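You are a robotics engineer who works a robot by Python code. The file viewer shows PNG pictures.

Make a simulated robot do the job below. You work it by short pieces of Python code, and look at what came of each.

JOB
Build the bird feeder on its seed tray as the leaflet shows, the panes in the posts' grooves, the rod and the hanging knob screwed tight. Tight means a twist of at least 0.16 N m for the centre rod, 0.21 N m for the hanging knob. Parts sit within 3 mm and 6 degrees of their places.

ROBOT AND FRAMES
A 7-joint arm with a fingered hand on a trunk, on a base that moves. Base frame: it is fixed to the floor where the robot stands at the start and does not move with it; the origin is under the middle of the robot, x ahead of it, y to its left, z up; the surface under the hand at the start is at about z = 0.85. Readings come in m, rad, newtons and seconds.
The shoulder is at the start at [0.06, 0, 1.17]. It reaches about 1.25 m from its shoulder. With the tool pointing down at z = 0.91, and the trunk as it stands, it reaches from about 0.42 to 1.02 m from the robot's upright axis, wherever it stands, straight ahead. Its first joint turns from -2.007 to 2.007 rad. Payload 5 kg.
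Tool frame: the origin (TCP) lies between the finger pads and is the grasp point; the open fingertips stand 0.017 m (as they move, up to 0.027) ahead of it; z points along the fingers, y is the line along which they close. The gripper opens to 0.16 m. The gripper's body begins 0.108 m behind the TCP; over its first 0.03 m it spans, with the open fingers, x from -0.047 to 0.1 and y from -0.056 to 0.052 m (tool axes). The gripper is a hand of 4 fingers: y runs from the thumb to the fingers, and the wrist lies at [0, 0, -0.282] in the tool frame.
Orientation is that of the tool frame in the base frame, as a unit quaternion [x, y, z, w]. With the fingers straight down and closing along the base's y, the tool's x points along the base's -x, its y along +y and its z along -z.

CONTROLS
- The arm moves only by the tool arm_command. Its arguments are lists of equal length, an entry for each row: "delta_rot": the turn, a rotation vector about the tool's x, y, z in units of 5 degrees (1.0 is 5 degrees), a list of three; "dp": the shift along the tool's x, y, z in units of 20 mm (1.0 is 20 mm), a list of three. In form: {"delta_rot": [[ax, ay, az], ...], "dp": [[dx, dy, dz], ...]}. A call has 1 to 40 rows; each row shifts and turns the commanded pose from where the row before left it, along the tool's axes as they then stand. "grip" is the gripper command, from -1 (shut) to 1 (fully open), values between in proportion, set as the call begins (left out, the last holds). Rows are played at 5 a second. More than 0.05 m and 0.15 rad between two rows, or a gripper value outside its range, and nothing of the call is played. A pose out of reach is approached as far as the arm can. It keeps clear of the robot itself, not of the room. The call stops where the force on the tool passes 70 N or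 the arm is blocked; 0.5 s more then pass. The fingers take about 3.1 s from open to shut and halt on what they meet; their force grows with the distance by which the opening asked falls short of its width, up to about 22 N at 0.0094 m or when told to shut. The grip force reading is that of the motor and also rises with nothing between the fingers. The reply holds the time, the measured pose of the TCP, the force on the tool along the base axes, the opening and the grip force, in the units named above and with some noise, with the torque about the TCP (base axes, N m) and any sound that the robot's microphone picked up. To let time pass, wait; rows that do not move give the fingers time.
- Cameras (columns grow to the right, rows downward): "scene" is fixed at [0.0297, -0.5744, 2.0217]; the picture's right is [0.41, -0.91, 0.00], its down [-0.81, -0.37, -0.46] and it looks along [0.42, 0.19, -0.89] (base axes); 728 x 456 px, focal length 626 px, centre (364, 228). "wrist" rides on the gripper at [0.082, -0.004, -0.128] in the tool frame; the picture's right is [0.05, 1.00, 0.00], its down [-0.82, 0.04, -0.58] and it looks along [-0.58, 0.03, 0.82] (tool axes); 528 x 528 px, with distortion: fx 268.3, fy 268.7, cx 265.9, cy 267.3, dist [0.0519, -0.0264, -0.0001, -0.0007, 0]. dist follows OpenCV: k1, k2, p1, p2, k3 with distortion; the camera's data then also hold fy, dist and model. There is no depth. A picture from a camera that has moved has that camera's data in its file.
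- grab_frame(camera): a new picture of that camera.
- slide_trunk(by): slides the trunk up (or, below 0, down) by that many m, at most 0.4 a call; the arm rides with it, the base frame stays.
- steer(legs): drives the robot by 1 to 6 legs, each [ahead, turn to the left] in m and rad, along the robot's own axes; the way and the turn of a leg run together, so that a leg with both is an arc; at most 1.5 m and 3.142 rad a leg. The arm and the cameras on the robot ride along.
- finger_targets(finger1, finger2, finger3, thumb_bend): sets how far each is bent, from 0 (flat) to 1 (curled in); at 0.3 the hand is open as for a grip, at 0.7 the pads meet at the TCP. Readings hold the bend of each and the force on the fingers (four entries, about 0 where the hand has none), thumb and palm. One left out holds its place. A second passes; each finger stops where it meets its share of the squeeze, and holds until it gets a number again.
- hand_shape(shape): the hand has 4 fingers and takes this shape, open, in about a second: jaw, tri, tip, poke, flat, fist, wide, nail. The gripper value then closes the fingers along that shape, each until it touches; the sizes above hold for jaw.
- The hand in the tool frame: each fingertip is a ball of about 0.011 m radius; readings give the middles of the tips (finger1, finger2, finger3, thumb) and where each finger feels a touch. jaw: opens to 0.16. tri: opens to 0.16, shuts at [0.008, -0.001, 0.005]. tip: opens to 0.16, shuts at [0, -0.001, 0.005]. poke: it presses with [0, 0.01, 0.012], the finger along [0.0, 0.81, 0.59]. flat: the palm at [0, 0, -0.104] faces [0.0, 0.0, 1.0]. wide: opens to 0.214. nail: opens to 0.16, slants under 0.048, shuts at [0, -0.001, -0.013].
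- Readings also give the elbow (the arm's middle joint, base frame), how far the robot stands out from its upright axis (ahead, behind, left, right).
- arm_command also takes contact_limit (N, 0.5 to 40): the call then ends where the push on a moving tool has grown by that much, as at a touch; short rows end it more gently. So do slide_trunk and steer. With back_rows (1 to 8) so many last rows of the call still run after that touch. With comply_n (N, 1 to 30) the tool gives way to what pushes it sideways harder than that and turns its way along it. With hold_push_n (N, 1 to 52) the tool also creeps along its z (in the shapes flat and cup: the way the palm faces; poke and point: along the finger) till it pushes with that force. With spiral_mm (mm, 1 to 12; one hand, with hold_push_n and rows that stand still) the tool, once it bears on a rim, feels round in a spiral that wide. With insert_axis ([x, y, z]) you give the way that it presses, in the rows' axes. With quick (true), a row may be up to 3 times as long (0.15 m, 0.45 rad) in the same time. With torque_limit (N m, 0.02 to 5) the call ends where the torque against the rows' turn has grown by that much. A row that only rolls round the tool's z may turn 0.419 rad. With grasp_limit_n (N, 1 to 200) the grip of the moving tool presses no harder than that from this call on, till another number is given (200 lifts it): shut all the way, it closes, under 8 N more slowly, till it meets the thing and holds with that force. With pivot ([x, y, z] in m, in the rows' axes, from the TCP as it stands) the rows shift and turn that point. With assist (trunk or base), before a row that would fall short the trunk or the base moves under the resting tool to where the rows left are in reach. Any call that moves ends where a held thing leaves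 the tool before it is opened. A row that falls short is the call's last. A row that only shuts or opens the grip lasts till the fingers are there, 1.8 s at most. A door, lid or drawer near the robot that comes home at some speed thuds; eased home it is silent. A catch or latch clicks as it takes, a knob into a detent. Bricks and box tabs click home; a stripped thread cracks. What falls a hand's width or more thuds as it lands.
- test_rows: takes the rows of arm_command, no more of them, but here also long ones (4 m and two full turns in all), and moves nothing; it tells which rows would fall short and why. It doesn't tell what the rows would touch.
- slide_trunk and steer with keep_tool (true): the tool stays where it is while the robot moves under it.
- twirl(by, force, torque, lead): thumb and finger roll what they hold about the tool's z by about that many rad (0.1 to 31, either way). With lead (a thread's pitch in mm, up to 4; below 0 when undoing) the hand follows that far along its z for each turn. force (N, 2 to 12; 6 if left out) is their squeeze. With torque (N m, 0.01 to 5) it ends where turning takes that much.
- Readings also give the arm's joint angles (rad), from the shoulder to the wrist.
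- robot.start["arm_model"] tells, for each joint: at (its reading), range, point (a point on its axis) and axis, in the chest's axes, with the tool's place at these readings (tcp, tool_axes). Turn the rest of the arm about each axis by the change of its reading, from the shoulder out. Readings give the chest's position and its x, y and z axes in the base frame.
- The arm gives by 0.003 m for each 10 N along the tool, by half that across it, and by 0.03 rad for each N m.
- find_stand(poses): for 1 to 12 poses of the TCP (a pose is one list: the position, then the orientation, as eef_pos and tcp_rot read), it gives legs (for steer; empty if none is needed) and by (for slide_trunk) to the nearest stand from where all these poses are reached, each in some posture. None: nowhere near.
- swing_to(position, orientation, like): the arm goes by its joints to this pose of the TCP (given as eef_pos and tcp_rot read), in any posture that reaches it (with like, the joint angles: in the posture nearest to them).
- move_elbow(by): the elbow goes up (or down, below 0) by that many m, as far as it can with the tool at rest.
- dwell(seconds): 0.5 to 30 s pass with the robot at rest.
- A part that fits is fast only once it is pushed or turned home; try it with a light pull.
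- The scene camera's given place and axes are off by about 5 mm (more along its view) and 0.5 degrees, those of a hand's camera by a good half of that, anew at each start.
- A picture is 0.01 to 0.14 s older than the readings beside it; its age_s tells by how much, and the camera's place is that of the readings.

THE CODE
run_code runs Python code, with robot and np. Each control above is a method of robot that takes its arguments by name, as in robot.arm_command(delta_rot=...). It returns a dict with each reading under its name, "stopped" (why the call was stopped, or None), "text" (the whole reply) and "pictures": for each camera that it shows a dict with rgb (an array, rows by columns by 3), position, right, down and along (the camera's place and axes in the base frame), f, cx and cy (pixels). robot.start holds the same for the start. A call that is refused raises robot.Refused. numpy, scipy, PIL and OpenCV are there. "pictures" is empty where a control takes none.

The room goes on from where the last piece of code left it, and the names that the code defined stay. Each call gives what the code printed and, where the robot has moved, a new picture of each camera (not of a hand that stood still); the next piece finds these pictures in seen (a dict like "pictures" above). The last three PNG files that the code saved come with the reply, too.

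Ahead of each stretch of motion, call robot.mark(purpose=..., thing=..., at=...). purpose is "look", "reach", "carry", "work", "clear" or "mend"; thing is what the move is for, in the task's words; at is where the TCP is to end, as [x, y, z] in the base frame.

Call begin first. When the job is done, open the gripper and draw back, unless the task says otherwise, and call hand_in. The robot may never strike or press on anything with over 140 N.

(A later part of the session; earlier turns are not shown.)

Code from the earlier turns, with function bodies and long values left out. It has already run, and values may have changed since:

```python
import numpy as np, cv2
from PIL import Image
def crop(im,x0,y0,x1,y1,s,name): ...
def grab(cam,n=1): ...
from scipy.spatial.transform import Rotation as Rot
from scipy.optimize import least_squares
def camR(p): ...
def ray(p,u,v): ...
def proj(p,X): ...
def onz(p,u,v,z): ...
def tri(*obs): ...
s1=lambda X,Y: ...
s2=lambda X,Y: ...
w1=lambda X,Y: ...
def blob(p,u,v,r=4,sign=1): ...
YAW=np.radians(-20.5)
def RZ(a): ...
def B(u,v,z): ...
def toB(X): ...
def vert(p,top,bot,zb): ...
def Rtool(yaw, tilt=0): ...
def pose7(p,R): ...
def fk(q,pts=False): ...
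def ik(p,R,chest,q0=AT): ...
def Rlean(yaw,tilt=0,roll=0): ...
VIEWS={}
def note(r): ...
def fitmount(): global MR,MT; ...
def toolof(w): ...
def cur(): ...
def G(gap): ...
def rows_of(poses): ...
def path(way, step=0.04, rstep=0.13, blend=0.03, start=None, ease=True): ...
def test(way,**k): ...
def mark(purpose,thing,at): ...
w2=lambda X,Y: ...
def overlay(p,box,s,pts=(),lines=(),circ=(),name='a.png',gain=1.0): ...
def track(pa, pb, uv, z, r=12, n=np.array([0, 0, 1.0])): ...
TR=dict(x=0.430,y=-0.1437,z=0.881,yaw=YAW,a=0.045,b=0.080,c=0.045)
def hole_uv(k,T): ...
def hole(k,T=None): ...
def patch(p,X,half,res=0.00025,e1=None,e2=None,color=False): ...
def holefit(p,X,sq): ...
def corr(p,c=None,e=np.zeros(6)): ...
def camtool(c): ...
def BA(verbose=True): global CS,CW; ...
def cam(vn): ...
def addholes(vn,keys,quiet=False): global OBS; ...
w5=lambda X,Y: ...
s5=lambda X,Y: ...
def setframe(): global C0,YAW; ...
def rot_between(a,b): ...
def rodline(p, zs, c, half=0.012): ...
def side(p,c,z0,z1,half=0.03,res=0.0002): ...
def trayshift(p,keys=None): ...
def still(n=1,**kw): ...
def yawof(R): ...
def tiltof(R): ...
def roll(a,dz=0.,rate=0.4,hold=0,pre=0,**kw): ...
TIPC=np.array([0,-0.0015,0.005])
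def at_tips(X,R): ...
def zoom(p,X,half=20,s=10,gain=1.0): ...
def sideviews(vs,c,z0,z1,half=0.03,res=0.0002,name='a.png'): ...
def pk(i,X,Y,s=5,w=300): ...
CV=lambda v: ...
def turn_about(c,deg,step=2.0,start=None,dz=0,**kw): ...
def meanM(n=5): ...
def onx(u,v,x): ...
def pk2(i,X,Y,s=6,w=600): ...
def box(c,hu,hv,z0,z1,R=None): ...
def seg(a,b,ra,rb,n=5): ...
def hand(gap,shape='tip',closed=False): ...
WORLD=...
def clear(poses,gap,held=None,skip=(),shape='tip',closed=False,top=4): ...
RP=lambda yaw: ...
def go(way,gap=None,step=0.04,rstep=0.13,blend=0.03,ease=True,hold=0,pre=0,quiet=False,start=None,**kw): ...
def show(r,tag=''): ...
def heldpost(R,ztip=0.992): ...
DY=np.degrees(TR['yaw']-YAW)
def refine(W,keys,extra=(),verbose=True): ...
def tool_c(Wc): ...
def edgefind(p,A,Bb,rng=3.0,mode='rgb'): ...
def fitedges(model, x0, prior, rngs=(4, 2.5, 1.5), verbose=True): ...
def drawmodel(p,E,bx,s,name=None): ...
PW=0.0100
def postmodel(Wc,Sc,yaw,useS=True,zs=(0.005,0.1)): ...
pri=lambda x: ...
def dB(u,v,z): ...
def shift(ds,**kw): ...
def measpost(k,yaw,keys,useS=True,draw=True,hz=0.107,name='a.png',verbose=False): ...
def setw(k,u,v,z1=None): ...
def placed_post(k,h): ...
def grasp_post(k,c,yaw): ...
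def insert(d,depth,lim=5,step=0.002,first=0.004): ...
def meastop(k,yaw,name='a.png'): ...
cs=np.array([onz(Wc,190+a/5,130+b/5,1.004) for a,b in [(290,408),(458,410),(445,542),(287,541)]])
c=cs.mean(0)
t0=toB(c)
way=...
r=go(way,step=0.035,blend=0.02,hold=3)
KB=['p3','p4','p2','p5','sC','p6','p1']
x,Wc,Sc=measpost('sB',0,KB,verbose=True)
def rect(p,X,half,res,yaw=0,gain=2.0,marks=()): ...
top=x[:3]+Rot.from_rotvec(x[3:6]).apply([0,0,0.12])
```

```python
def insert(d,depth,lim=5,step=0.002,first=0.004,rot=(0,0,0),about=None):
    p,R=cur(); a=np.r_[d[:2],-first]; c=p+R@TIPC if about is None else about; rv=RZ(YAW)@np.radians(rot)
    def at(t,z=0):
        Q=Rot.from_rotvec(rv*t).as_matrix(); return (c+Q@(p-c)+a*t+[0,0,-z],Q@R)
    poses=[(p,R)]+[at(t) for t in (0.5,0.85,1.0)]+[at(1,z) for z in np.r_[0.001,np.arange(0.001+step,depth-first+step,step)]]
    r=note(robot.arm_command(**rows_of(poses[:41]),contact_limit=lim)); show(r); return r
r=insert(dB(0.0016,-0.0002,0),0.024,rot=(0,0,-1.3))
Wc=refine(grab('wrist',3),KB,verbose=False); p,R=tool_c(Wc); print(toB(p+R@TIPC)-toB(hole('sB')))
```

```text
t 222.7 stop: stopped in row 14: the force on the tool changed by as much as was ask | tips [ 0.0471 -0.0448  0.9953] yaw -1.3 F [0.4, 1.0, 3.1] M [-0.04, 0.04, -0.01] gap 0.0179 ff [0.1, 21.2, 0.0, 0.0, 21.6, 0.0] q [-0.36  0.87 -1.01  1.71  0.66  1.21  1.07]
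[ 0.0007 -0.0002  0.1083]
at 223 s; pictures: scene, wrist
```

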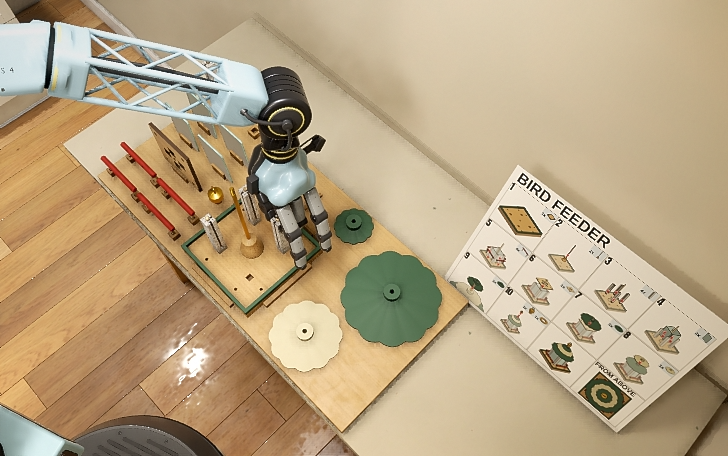

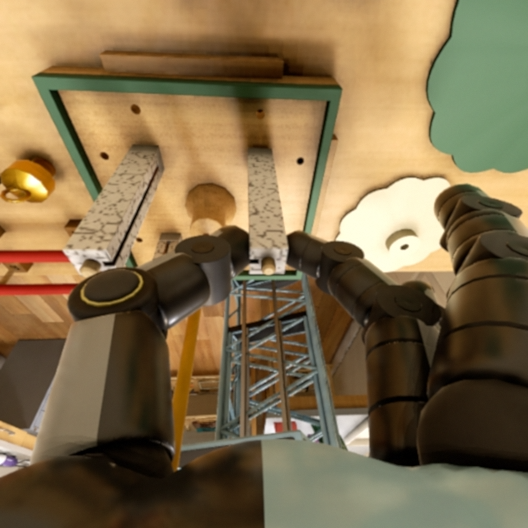

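```python
VIEWS['w17']=grab('wrist',3)
placed_post('P3','sB'); setw('P1',0.195,0.345)
p,R=cur(); t0=toB(p+R@TIPC)
way=[at_tips(B(t0[0],t0[1],1.045),RP(0)),at_tips(B(0.12,0.02,1.07),RP(0)),at_tips(B(0.195,0.345,1.055),RP(0)),at_tips(B(0.195,0.345,1.025),RP(0))]
clear(path(way,blend=0.02),0.036,skip=(),top=6); t=test(way+[at_tips(B(0.195,0.345,0.992),RP(0)),at_tips(B(0.195,0.345,1.045),RP(0))]); print(t['text'][:300])
assert t['text'].startswith('every')
mark('clear','post',way[0][0]); r=still(1,grip=G(0.036))
mark('reach','post',way[-1][0]); r=go(way,blend=0.02,hold=2)
c=meastop('P1',0); VIEWS['w18']=grab('wrist',3); VIEWS['s18']=grab('scene',3)
```

```text
clearance: [('P3', 'finger', 7, 0.0), ('P3', 'thumb', 8, 0.0), ('P3pin', 'finger', 14, 1.25), ('P3pin', 'thumb', 15, 0.0), ('P1', 'thumb', 16, 15.0), ('P1pin', 'finger', 17, 15.0)] rows 15
every row is in reach
fingertips at the last pose, as now bent (base frame): [[0.732, 0.008, 1.044], [0.73, 0.091, 1.046], [0.677, 0.028, 1.057], [0.743, 0.126, 1.046]]
 t 228.0 stop:  | tips [0.1948 0.3467 1.0255] yaw -0.3 F [0.6, 0.8, -1.1] M [0.02, 0.01, -0.01] gap 0.035 ff [0.1, 0.0, 0.0, 0.0, 0.0, 0.1] q [-0.33  1.23 -0.87  0.6   0.8   1.72  1.8 ]
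    {'mean force': [0.3, 0.07, -0.94]}
edges [('Lt', 0.3), ('Rt', -0.3), ('t', -0.1), ('t', 0.1)]
top [0.1961 0.3468 0.884 ]
at 228 s; pictures: scene, wrist, a.png
```

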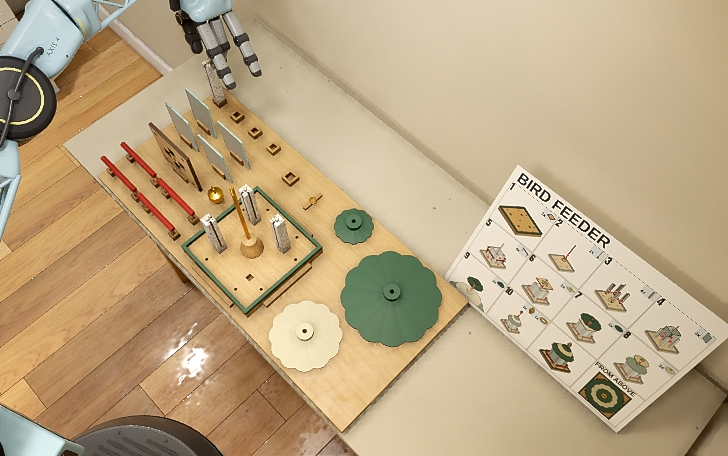

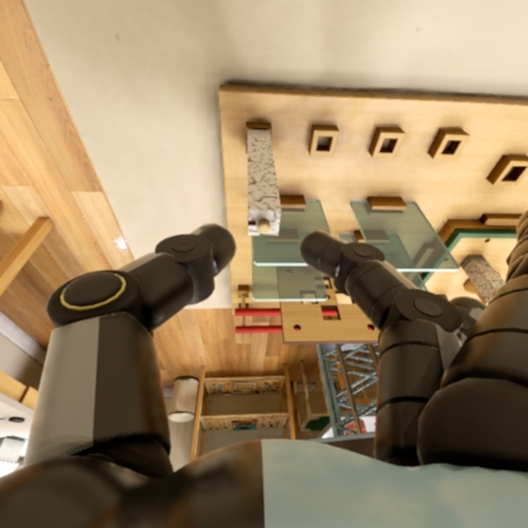

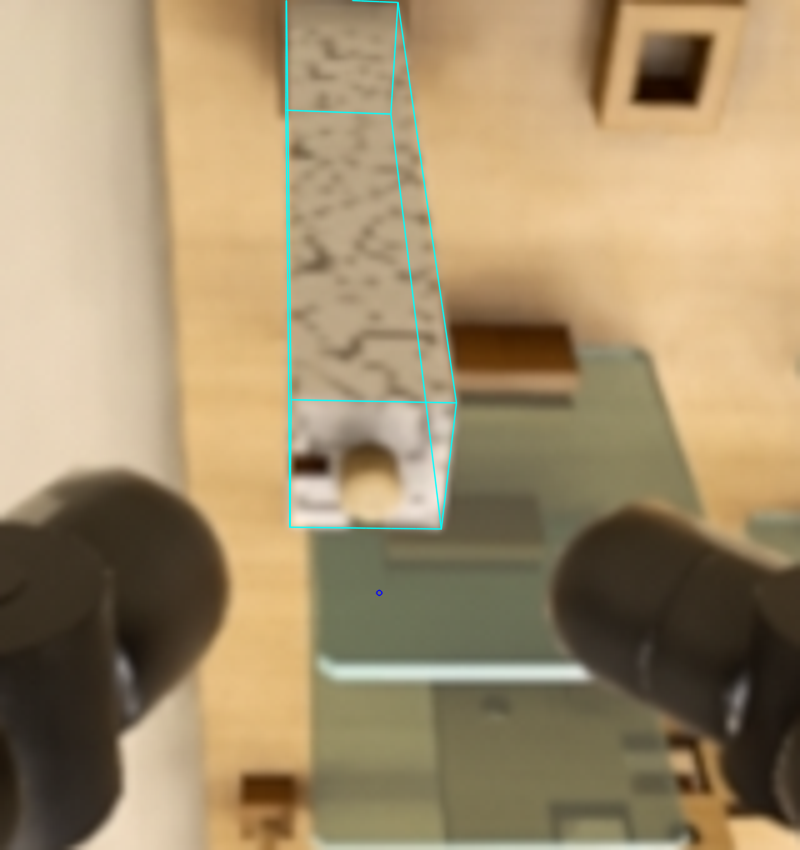

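```python
r=grasp_post('P1',c,0); assert 0.014<r['finger_gap']<0.02
t0=toB(c)
way=[at_tips(B(t0[0],t0[1],1.055),RP(0)),at_tips(B(0.16,0.0,1.075),RP(-35)),at_tips(B(0.085,-0.105,1.075),RP(-62)),at_tips(B(-0.025,-0.09,1.065),RP(-85)),at_tips(hole('sC')+[0,0,0.16],RP(-90+DY)),at_tips(hole('sC')+[0,0,0.126],RP(-90+DY))]
clear(path(way,0.04,blend=0.025),0.017,held=heldpost(RP(0)),skip=('P1','P1pin',('board','held')),closed=True,top=6); t=test(way+[at_tips(hole('sC')+[0,0,0.105],RP(-90+DY))]); print(t['text'][:300])
assert t['text'].startswith('every')
mark('carry','post',way[-1][0]); r=go(way,blend=0.025,hold=3)
KC=['p5','p6','p4','p7','p3','p8']
x,Wc,Sc=measpost('sC',-90,KC,verbose=True)
def postcheck(x,Wc,Sc):
    top=x[:3]+Rot.from_rotvec(x[3:6]).apply([0,0,0.12])
    Image.fromarray(np.hstack([rect(Wc,top,0.018,0.00006,gain=1.5,marks=[(.01,.01)]),rect(Wc,x[:3],0.018,0.00006,gain=2.5,marks=[(.01,.01)]),rect(Sc,x[:3],0.018,0.00006,gain=2,marks=[(.01,.01)])])).save('b.png')
postcheck(x,Wc,Sc)
```

```text
t 231.1 stop:  | tips [0.1977 0.345  0.9917] yaw 0.3 F [-1.1, 0.0, 0.0] M [0.0, -0.03, -0.02] gap 0.0152 ff [0.0, 19.5, 0.0, 0.1, 19.5, 0.0] q [-0.34  1.26 -0.86  0.63  0.8   1.67  1.78]
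    {'mean force': [-0.05, -0.23, 0.22]}
[None, [-0.0007, 0.0112, 0.0052], None, [-0.0002, -0.0095, 0.0036]]
clearance: [('tray', 'held', 2, 22.0), ('rod', 'palm', 23, 22.0), ('cone', 'held', 29, 21.0), ('P3', 'held', 30, 17.25), ('rod', 'thumb', 32, 21.0), ('P3', 'thumb', 36, 22.0)] rows 22
every row is in reach
fingertips at the last pose, as now bent (base frame): [[0.258, -0.164, 1.002], [0.356, -0.166, 0.994], [0.281, -0.109, 1.014], [0.391, -0.179, 0.994]]
 t 236.2 stop:  | tips [-0.0461 -0.0431  1.0143] yaw -90.2 F [0.3, 0.7, -0.5] M [-0.02, 0.04, 0.01] gap 0.0153 ff [0.0, 19.3, 0.0, 0.1, 19.5, 0.1] q [-0.52  0.82 -1.3   2.08  1.04  1.25  2.18]
    {'mean force': [0.15, -0.29, -0.34]}
refine [-1.5  1.   0.2  2.   2.  -1.1] {'p5': (0.1, 0.2), 'p6': (-0.0, -0.1), 'p4': (0.1, -0.1), 'p3': (-0.1, -0.0)}
edges [('L', -1.4), ('R', -0.0), ('L', 0.9), ('R', 0.1), ('L', 1.0), ('R', 0.1), ('Lt', -0.2), ('Rt', -0.7), ('b', -0.2), ('b', 0.2), ('t', -0.0), ('t', -0.0), ('sR', -0.7), ('sL', 0.1), ('sb1', 0.4), ('sb2', -0.1)]
shoulder-hole [-1.1  0.8 21. ] rot [ 0.2 -1.6 -1. ] [0.1204 0.0101] sd [0.5 0.7 1.5] tips-hole [ -3.    2.1 126.2]
at 236 s; pictures: scene, wrist, a.png, b.png
```

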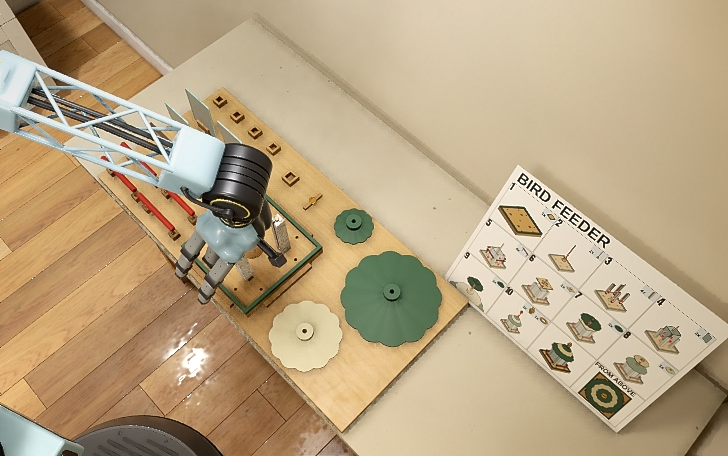

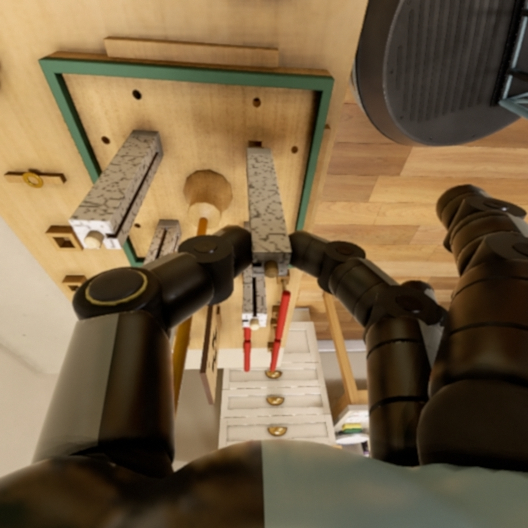

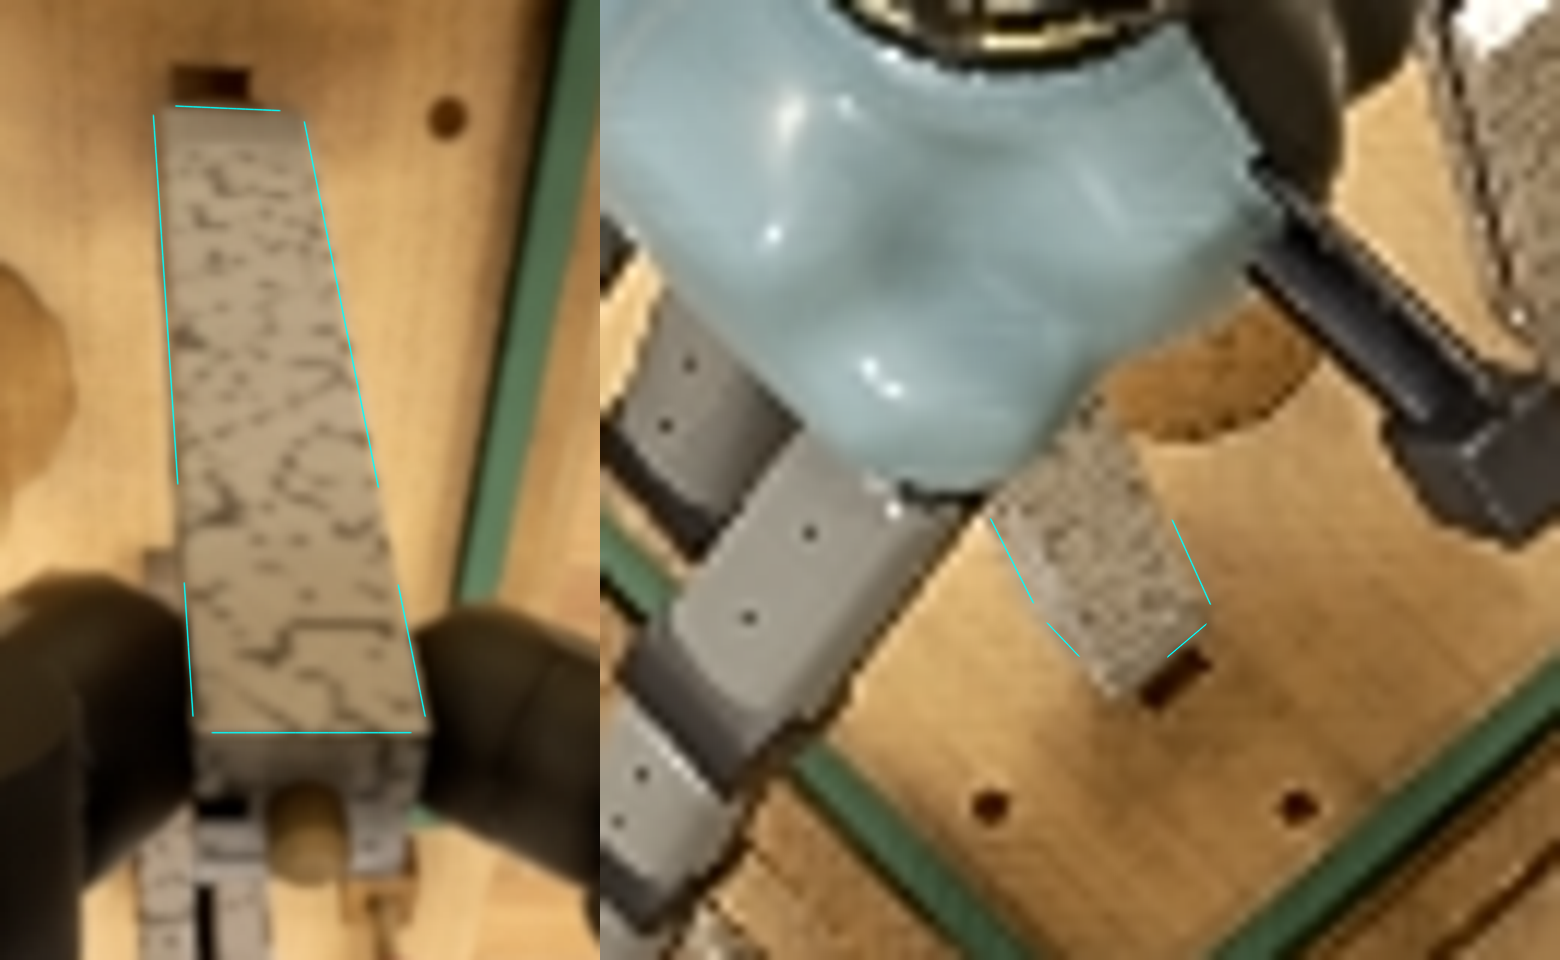

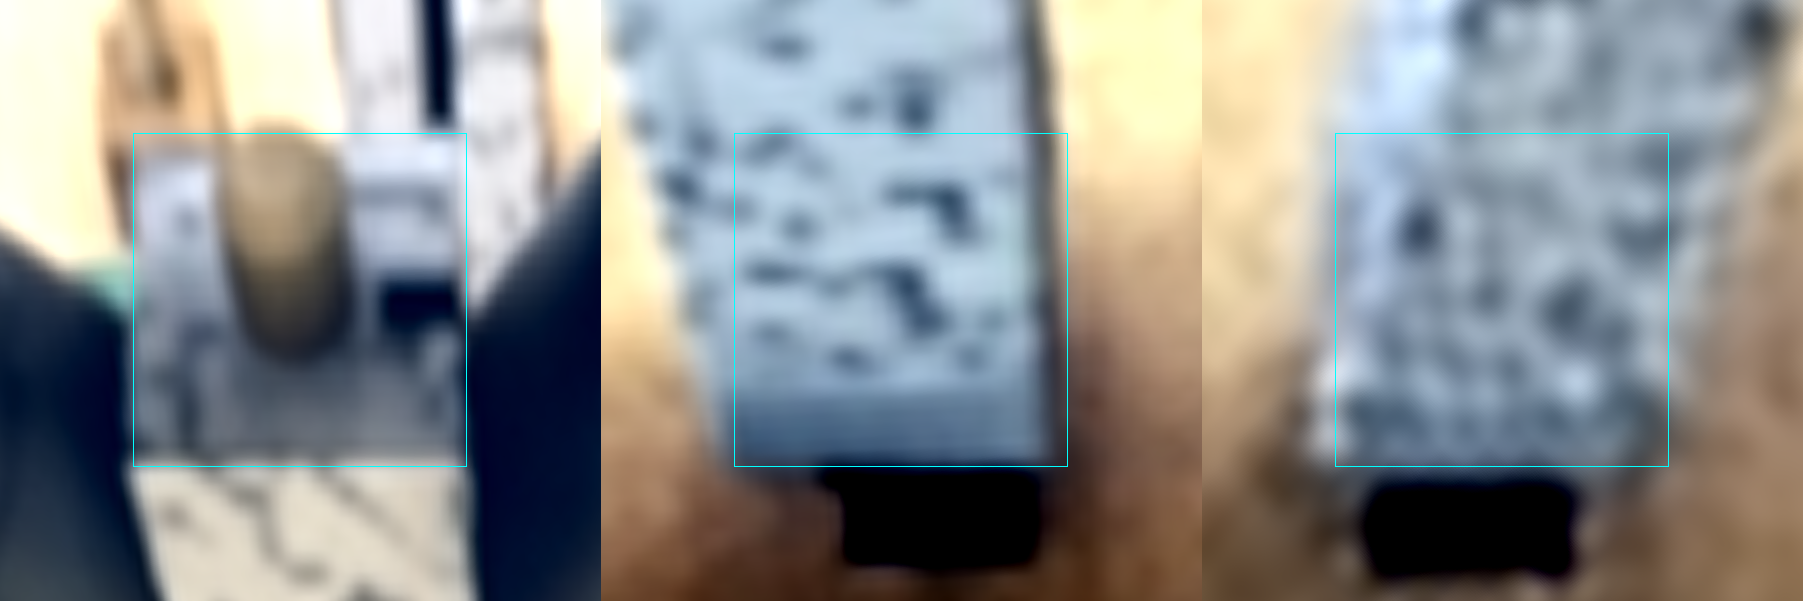

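```python
def adjust(d,rot=(0,0,0),about=None,hold=2,n=3):
    p,R=cur(); c=p+R@TIPC if about is None else about; rv=RZ(YAW)@np.radians(rot); poses=[(p,R)]
    for t in np.sin(np.linspace(0,np.pi/2,n+1)[1:]):
        Q=Rot.from_rotvec(rv*t).as_matrix(); poses.append((c+Q@(p-c)+d*t,Q@R))
    r=note(robot.arm_command(**rows_of(poses+[poses[-1]]*hold))); show(r); return r
r=adjust(dB(0.002,-0.0014,-0.005),(0,1.2,0),x[:3])
x,Wc,Sc=measpost('sC',-90,KC,verbose=True,draw=False); postcheck(x,Wc,Sc)
```

```text
t 237.3 stop:  | tips [-0.0416 -0.0448  1.0099] yaw -90.4 F [0.2, 0.2, -0.7] M [0.01, 0.0, -0.03] gap 0.0152 ff [0.1, 20.0, 0.0, 0.1, 20.1, 0.1] q [-0.5   0.84 -1.28  2.05  1.03  1.26  2.19]
    {'mean force': [-0.45, 0.44, -0.25]}
refine [-0.9  0.6  0.2  1.3  1.7 -1.1] {'p5': (0.1, 0.2), 'p6': (0.0, -0.1), 'p4': (0.1, -0.1), 'p3': (-0.1, -0.0)}
edges [('L', -1.2), ('R', -0.0), ('L', 0.9), ('R', 0.1), ('L', 1.0), ('R', 0.1), ('Lt', -0.2), ('Rt', -0.5), ('b', 0.1), ('b', -0.1), ('t', -0.1), ('t', 0.1), ('sR', -0.4), ('sL', 0.0), ('sb1', 0.3), ('sb2', -0.1)]
shoulder-hole [ 2.1 -0.5 15. ] rot [-0.1 -0.6  0.1] [0.1204 0.0101] sd [0.4 0.6 1.4] tips-hole [  2.3   0.1 121.7]
at 237 s; pictures: scene, wrist, b.png
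```

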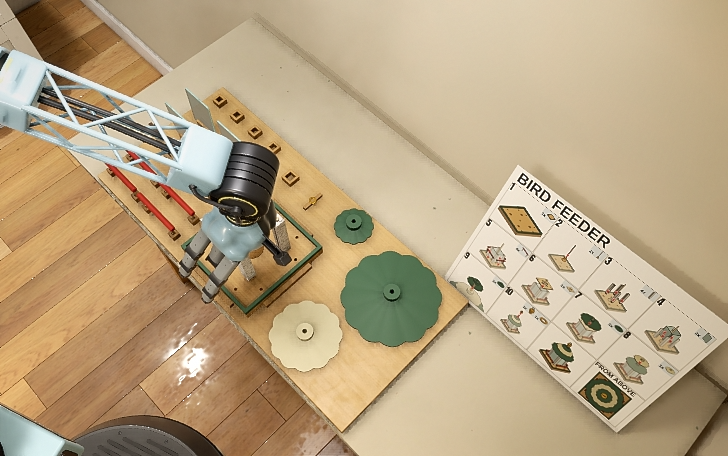

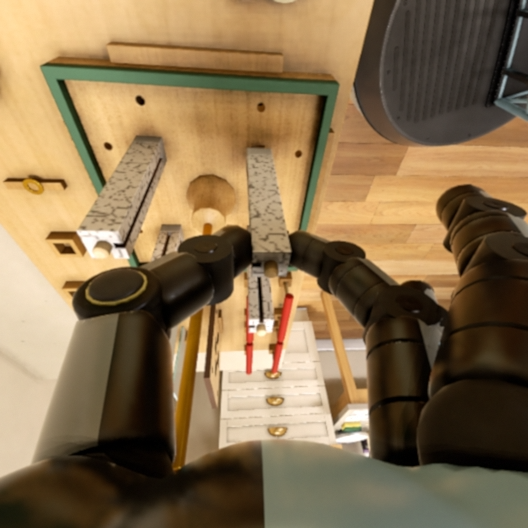

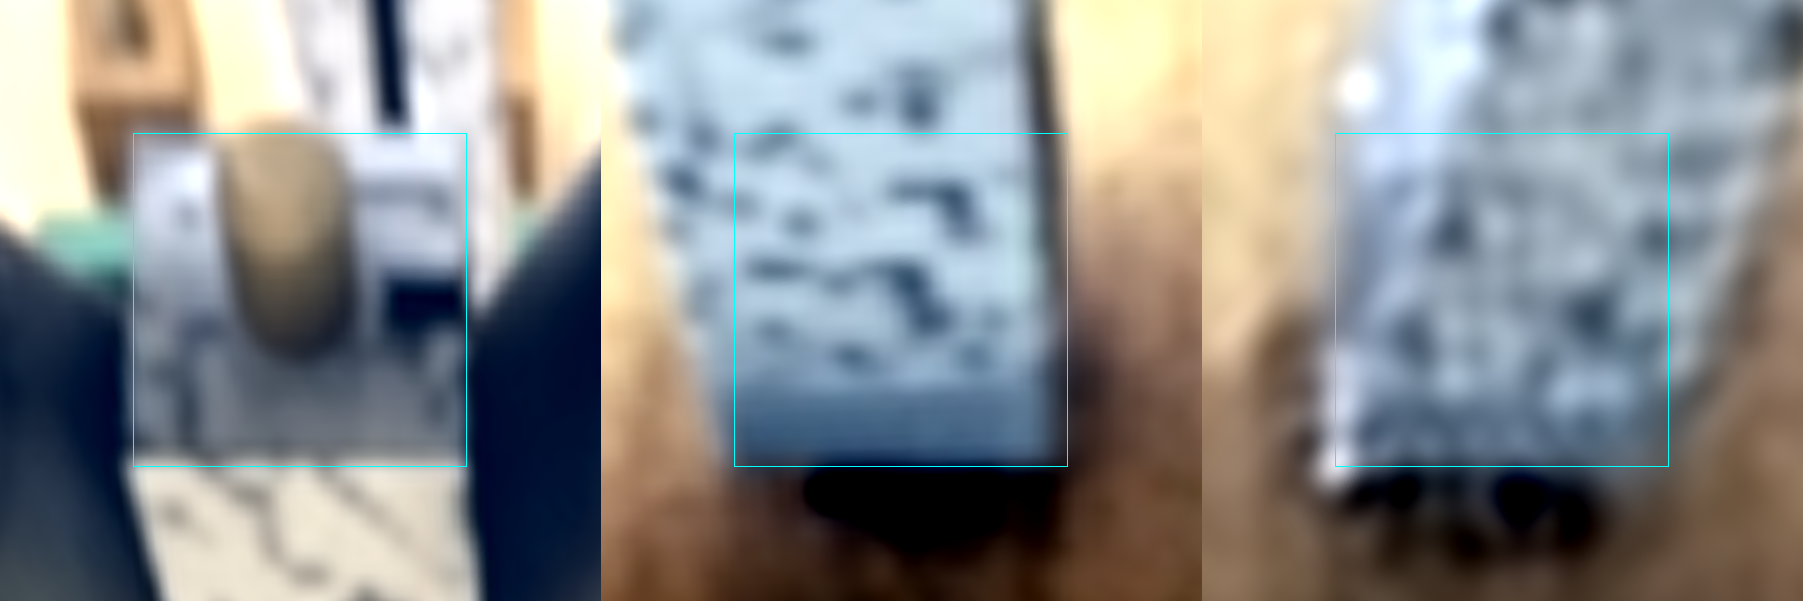

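```python
r=insert(dB(-0.0016,0.0004,0),0.019,first=0.0015)
Wc=refine(grab('wrist',3),KC,verbose=False); p,R=tool_c(Wc); print(toB(p+R@TIPC)-toB(hole('sC')))
```

```text
t 240.3 stop: stopped in row 12: the force on the tool changed by as much as was ask | tips [-0.0434 -0.0446  0.995 ] yaw -90.4 F [0.6, -0.6, 2.0] M [0.03, -0.04, 0.02] gap 0.0155 ff [0.1, 21.6, 0.0, 0.0, 22.1, 0.0] q [-0.49  0.85 -1.26  2.06  1.05  1.24  2.17]
[0.0009 0.0003 0.1068]
at 240 s; pictures: scene, wrist
```

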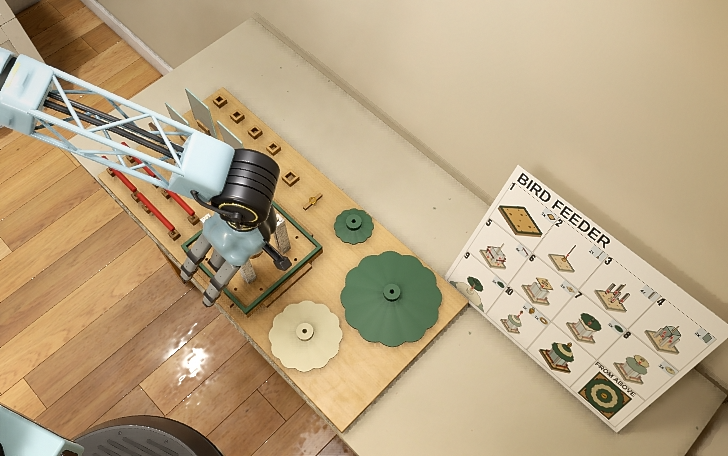

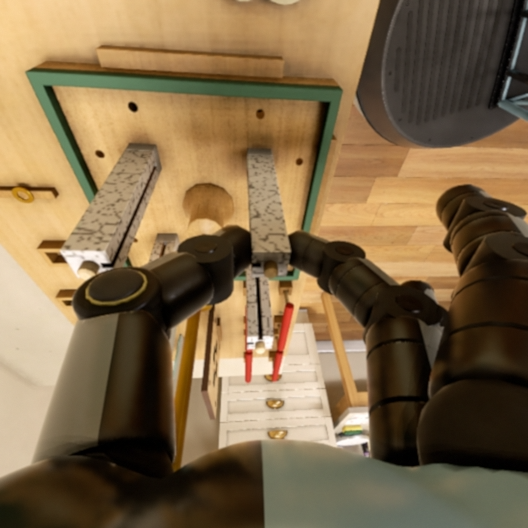

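```python
VIEWS['w19']=grab('wrist',3); placed_post('P1','sC')
def pane(c,hw,ht,z0,z1,R=None): return box(c,ht,hw,z0,z1,R)
GP={'G1':(0.1255,0.306),'G2':(0.074,0.306),'G3':(0.122,0.192),'G4':(0.0715,0.192)}
L=sum([pane(B(*GP[k],0),0.039,0.0012,0.872,0.98) for k in GP],[])
a=overlay(corr(VIEWS['w12']),(0,10,200,240),4.5,lines=L,name=None); b=overlay(corr(VIEWS['w14']),(0,10,200,240),4.5,lines=L,name=None)
Image.fromarray(np.hstack([a,b])).save('a.png')
_=overlay(corr(VIEWS['w18']),(230,180,480,310),7,lines=L,name='b.png')
for k in GP: WORLD[k]=(*GP[k],0.0015,0.039,0.87,0.98)
WORLD['ceil']=(0.0165,0.252,0.004,0.063,0.87,0.994)
RG=lambda yaw,roll=-6: Rlean(yaw,-30,roll)
def ex(yaw): return dB(np.cos(np.radians(yaw)),np.sin(np.radians(yaw)),0)
for k,y,sk in [('G3',-90,()),('G4',90,('G3',)),('G1',90,('G3','G4')),('G1',270,('G3','G4')),('G2',270,('G3','G4','G1'))]:
    print(k,y,end=' '); clear([at_tips(B(*GP[k],0.971)-0.008*ex(y),RG(y))],0.014,skip=(k,)+sk,top=3)
for y,c in [(0,(0,-.045)),(90,(.045,0)),(180,(0,.045)),(270,(-.045,0))]:
    print(y,end=' '); clear([at_tips(B(*c,1.0)-0.008*ex(y),RG(y))],0.012,top=5)
```

```text
G3 -90 clearance: [('ceil', 'idle', -10, 0.0), ('G4', 'finger', 4, 0.0), ('G2', 'idle', 36, 0.0)] rows 0
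G4 90 clearance: [('ceil', 'thumb', 6, 0.0), ('rod', 'wrist', 40, 0.0), ('knob', 'thumb', 43, 0.0)] rows 0
G1 90 clearance: [('G2', 'thumb', 1, 0.0), ('ceil', 'thumb', 31, 0.0), ('G2', 'finger', 57, 0.0)] rows 0
G1 270 clearance: [('G2', 'finger', 5, 0.0), ('ceil', 'idle', 8, 0.0), ('G2', 'idle', 41, 0.0)] rows 0
G2 270 clearance: [('ceil', 'finger', 8, 0.0), ('ceil', 'idle', 41, 0.0), ('perches', 'idle', 55, 0.0)] rows 0
0 clearance: [('rod', 'thumb', 2, 0.0), ('P1', 'finger', 15, 0.0), ('P1', 'thumb', 15, 0.0), ('rod', 'palm', 19, 0.0), ('P2', 'thumb', 22, 0.0)] rows 0
90 clearance: [('rod', 'thumb', 2, 0.0), ('P3', 'finger', 15, 0.0), ('P3', 'thumb', 15, 0.0), ('rod', 'palm', 19, 0.0), ('P1', 'thumb', 22, 0.0)] rows 0
180 clearance: [('rod', 'thumb', 2, 0.0), ('P4', 'finger', 15, 0.0), ('P4', 'thumb', 16, 0.0), ('rod', 'palm', 19, 0.0), ('P3', 'thumb', 22, 0.0)] rows 0
270 clearance: [('rod', 'thumb', 2, 0.0), ('P2', 'thumb', 15, 0.0), ('P2', 'finger', 15, 0.0), ('rod', 'palm', 19, 0.0), ('P4', 'thumb', 22, 0.0)] rows 0
at 240 s; pictures: a.png, b.png
```

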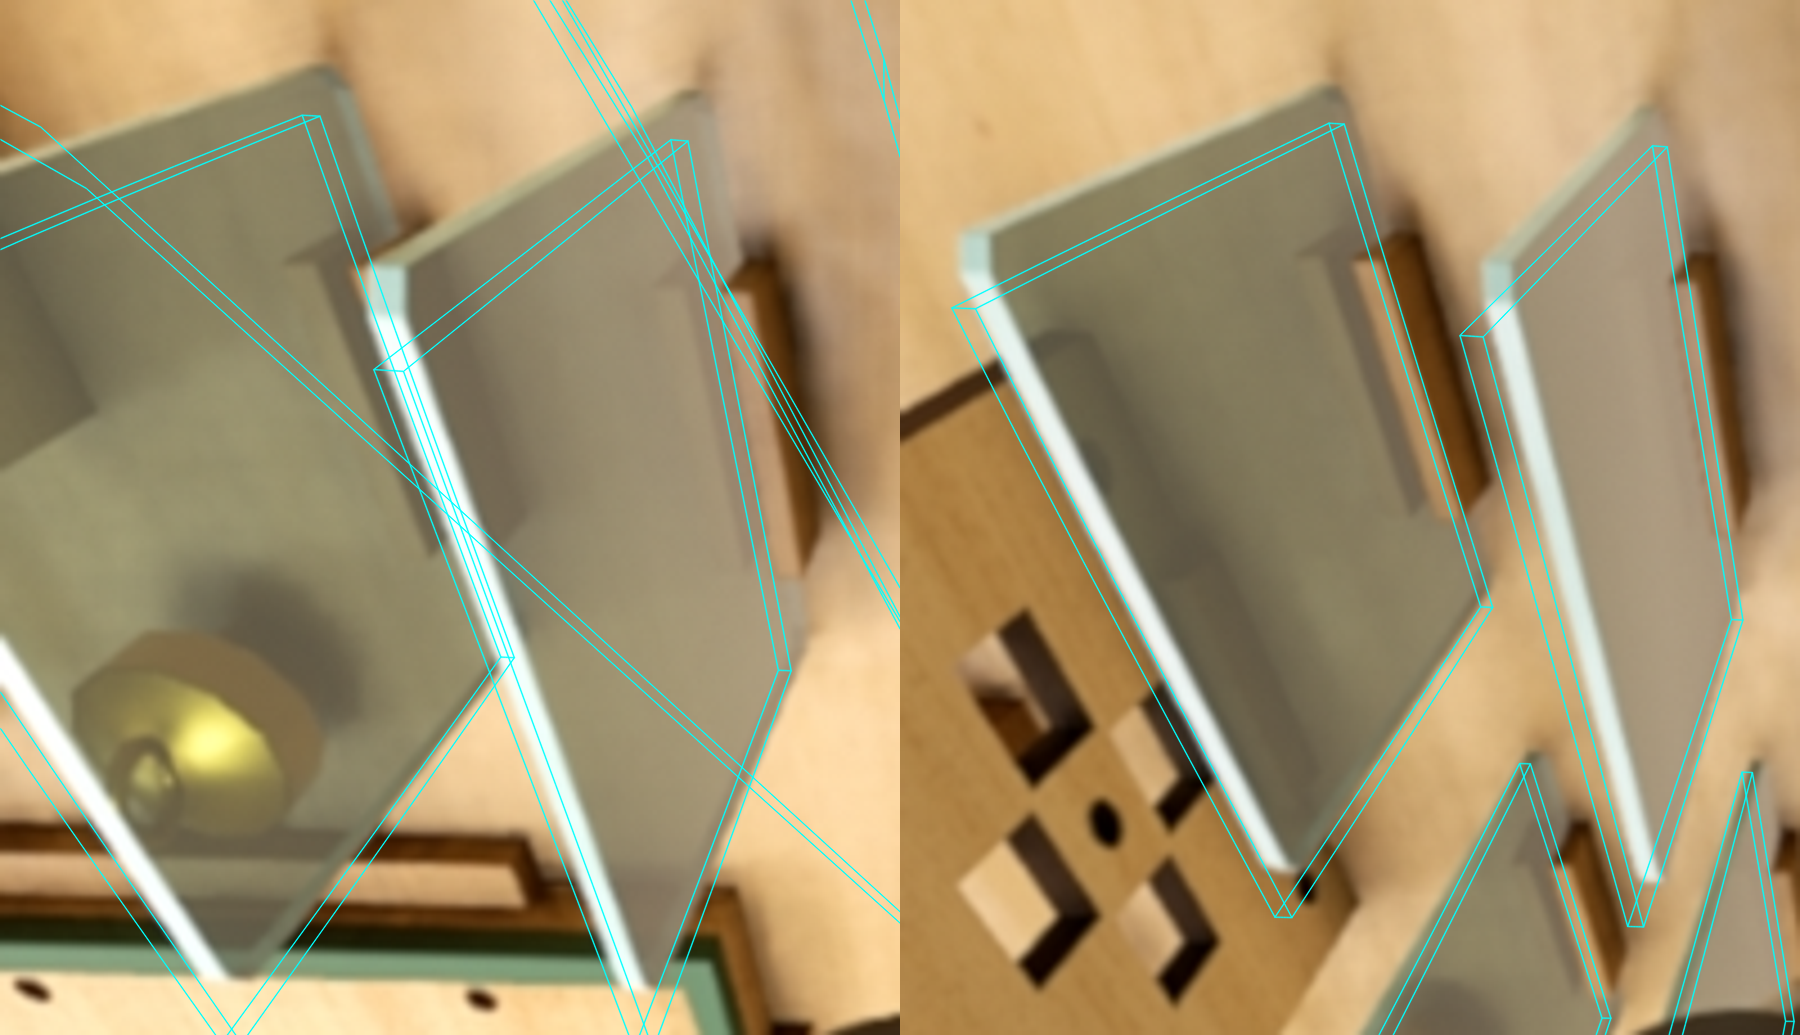

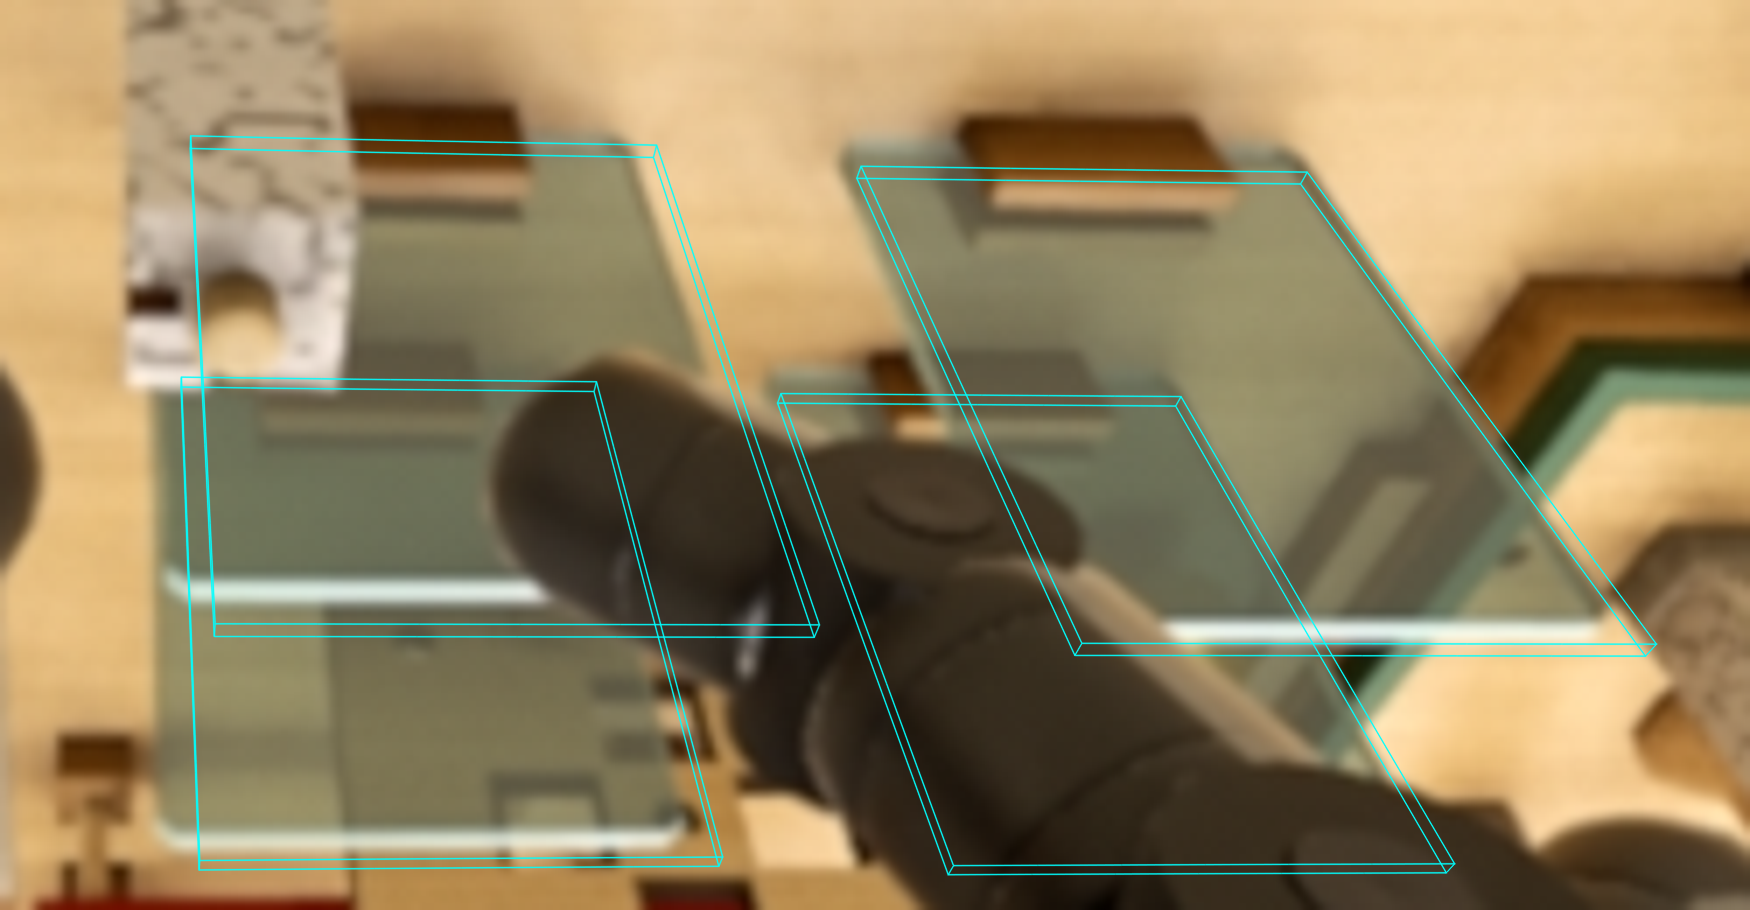

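```python
a12=lambda X,Y:('w12',X/4.5,10+Y/4.5); a14=lambda X,Y:('w14',(X-900)/4.5,10+Y/4.5); a18=lambda X,Y:('w18',230+X/7,180+Y/7)
ob=[('G3','T',1,a12(388,315)),('G3','ST',1,a12(387,268)),('G3','T',-1,a12(632,988)),('G3','SB',1,a12(690,97)),('G4','T',-1,a12(213,977)),('G4','SB',1,a12(322,68)),
('G2','T',1,a14(975,275)),('G2','ST',1,a14(975,237)),('G2','T',-1,a14(1280,868)),('G2','SB',1,a14(1330,88)),('G1','T',1,a14(1500,298)),('G1','ST',1,a14(1497,262)),('G1','T',-1,a14(1652,880)),('G1','SB',1,a14(1645,108)),
('G1','T',1,a18(188,592)),('G1','ST',1,a18(168,575)),('G2','T',1,a18(180,841)),('G2','T',-1,a18(668,838)),('G3','T',-1,a18(1595,630)),('G3','SB',1,a18(845,155)),('G3','SB',-1,a18(1302,160)),('G1','SB',-1,a18(625,148)),('G4','SB',1,a18(770,380)),
('G3','T',-1,('s0',*s1(905,604))),('G3','T',1,('s0',*s1(770,486))),('G4','T',-1,('s0',*s1(793,698))),('G4','T',1,('s0',*s1(655,570))),('G1','T',1,('s0',*s1(576,293))),('G1','T',-1,('s0',*s1(706,408))),('G2','T',1,('s0',*s1(454,375))),('G2','T',-1,('s0',*s1(585,495)))]
ks=['G1','G2','G3','G4']; vv=['w12','w14','w18']
def f(x):
    hw,z0,z1,c=x[8:12]; out=[]
    for k,t,sg,(v,a,b) in ob:
        i=ks.index(k); u,vc=x[2*i:2*i+2]; X=B(u,vc+sg*(hw-(c if t=='T' else 0)),{'T':z1,'ST':z1-c,'SB':z0+c}[t])
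        p=corr(VIEWS[v],None,x[12+6*vv.index(v):18+6*vv.index(v)]) if v in vv else corr(VIEWS[v]); out+=list((proj(p,X)-[a,b])/0.6)
    return np.r_[out,x[12:]/np.tile([.0008]*3+[.0025]*3,3)]
s=least_squares(f,np.r_[np.ravel([GP[k] for k in ks]),0.039,0.872,0.978,0.003,np.zeros(18)],x_scale=0.001,loss='soft_l1')
print(s.x[:8].reshape(4,2),s.x[8:12],np.round(s.fun[:-18]*0.6,1))
for i,k in enumerate(ks): GP[k]=tuple(s.x[2*i:2*i+2])
GHW,GZ0,GZ1,GC=s.x[8:12]
L=box(B(0.0165,0.257,0),0.004,0.063,0.872,0.994)
a=overlay(corr(VIEWS['w16']),(150,255,330,365),6,lines=L,name=None); b=overlay(corr(VIEWS['w4']),(400,15,528,125),6,lines=L,name=None)
Image.fromarray(np.hstack([a,b])).save('a.png')
```

```text
[[0.1284 0.3114]
 [0.075  0.3111]
 [0.1231 0.1943]
 [0.0734 0.1944]] [0.0394 0.8664 0.9758 0.0027] [ 0.3 -0.2  0.4  0.2 -0.2  0.2 -2.4 -0.5  1.   0.1 -1.4  0.1  0.1  0.   0.   0.5 -0.5 -0.   0.3 -0.6 -0.3  0.3  0.1  0.2 -0.8 -0.9  5.4 -0.5  0.3
 -0.   0.1  0.2 -0.1 -0.2  0.1 -0.1  1.7 -0.7 -0.5  0.5 -1.6  0.7  0.4 -3.  -0.7  0.3  0.4  1.  -0.1  0.  -0.  -0.3  0.1 -0.1 -0.5 -0.6 -0.6 -0.3
 -0.4 -0.1 -0.7 -0.1]
at 240 s; pictures: a.png
```

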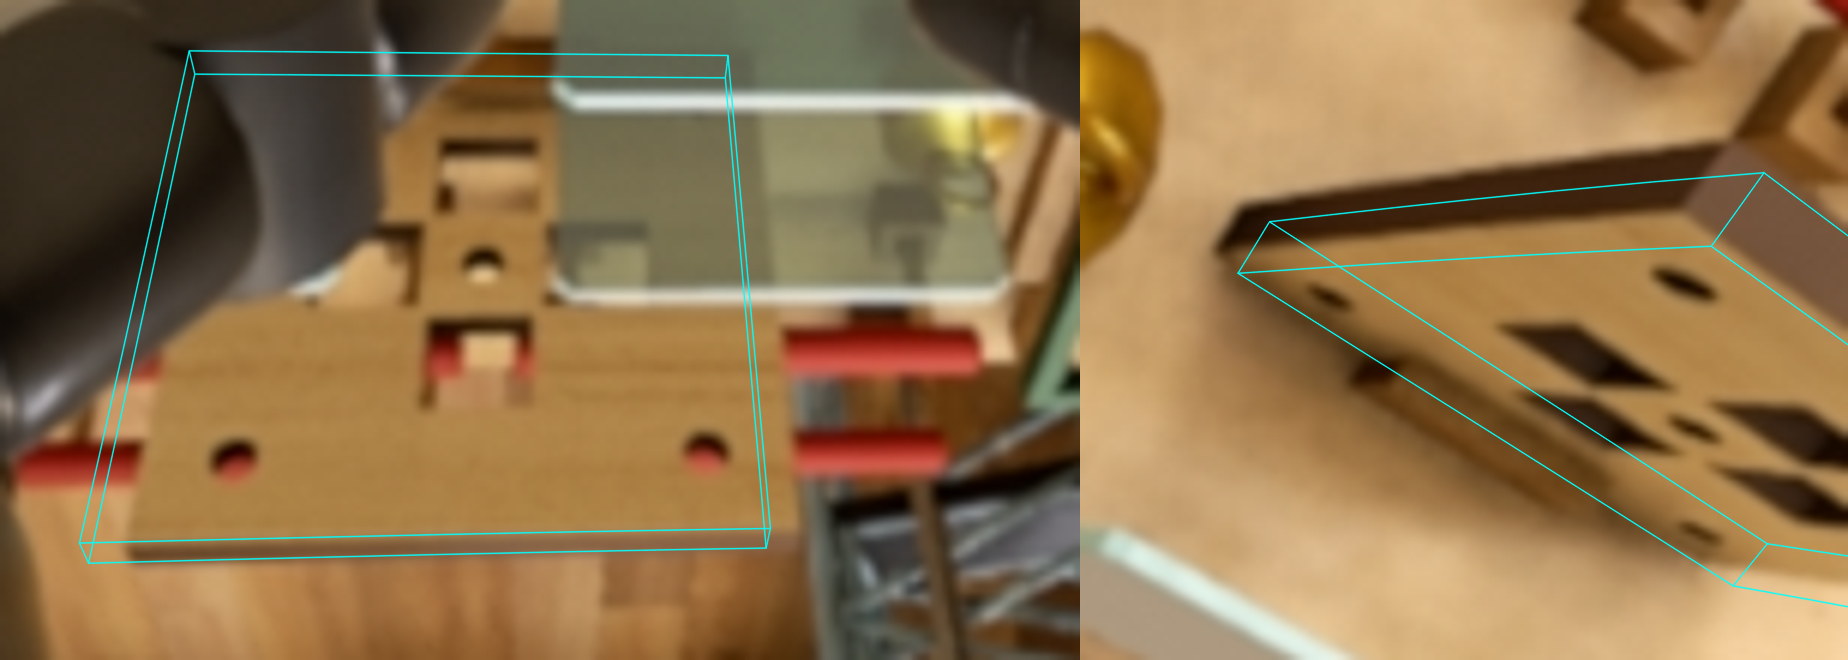

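```python
for k in GP: WORLD[k]=(*GP[k],0.0015,0.039,0.87,0.977)
WORLD['ceil']=(0.0155,0.2515,0.004,0.062,0.87,0.992)
RG=lambda yaw,roll=-6: Rlean(yaw,-32,roll); GOFF=0.013
for k,y,sk in [('G4',90,()),('G3',90,('G4',)),('G1',270,('G3','G4')),('G2',270,('G3','G4','G1'))]:
    print(k,y,end=' '); clear([at_tips(B(*GP[k],0.967)-GOFF*ex(y),RG(y))],0.014,skip=(k,)+sk,top=3)
for y,c in [(0,(0,-.045)),(90,(.045,0))]:
    print(y,end=' '); clear([at_tips(B(*c,1.0)-GOFF*ex(y),RG(y))],0.012,top=5)
p,R=cur(); t0=toB(p+R@TIPC); g=B(*GP['G4'],0)-GOFF*ex(90)
way=[at_tips(B(t0[0],t0[1],1.05),RP(-90)),at_tips(B(-0.05,-0.05,1.16),Rlean(-55,5,-4)),at_tips(B(0.06,0.12,1.17),Rlean(45,-15,-5)),at_tips(g+[0,0,1.06],RG(88)),at_tips(g+[0,0,0.998],RG(90))]
clear(path(way,rstep=0.145,blend=0.025),0.03,top=6); t=test(way+[at_tips(g+[0,0,0.967],RG(90))]); print(t['text'][:200])
```

```text
G4 90 clearance: [('G3', 'finger', 2, 0.0), ('ceil', 'thumb', 11, 0.0), ('rod', 'wrist', 30, 0.0)] rows 0
G3 90 clearance: [('P4', 'palm', 39, 0.0), ('ceil', 'thumb', 41, 0.0), ('P4pin', 'palm', 42, 0.0)] rows 0
G1 270 clearance: [('ceil', 'idle', 5, 0.0), ('G2', 'finger', 6, 0.0), ('G2', 'idle', 42, 0.0)] rows 0
G2 270 clearance: [('ceil', 'finger', 17, 0.0), ('ceil', 'idle', 39, 0.0), ('perches', 'idle', 50, 0.0)] rows 0
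0 clearance: [('rod', 'thumb', 7, 0.0), ('P1', 'thumb', 11, 0.0), ('P1', 'finger', 11, 0.0), ('P1pin', 'finger', 21, 0.0), ('P1pin', 'thumb', 21, 0.0)] rows 0
90 clearance: [('rod', 'thumb', 7, 0.0), ('P3', 'finger', 11, 0.0), ('P3', 'thumb', 11, 0.0), ('P1pin', 'thumb', 21, 0.0), ('P3pin', 'finger', 21, 0.0)] rows 0
clearance: [('P1', 'finger', 3, 0.0), ('P1', 'thumb', 6, 0.0), ('P1pin', 'finger', 10, 0.0), ('P1pin', 'thumb', 14, 0.0), ('ceil', 'thumb', 14, 27.0), ('P3', 'thumb', 17, 0.0)] rows 27
every row is in reach
fingertips at the last pose, as now bent (base frame): [[0.661, -0.019, 0.991], [0.582, -0.011, 0.967], [0.643, -0.066, 0.959], [0.548, 0.003, 0.966]]
at 240 s; pictures: scene, wrist
```

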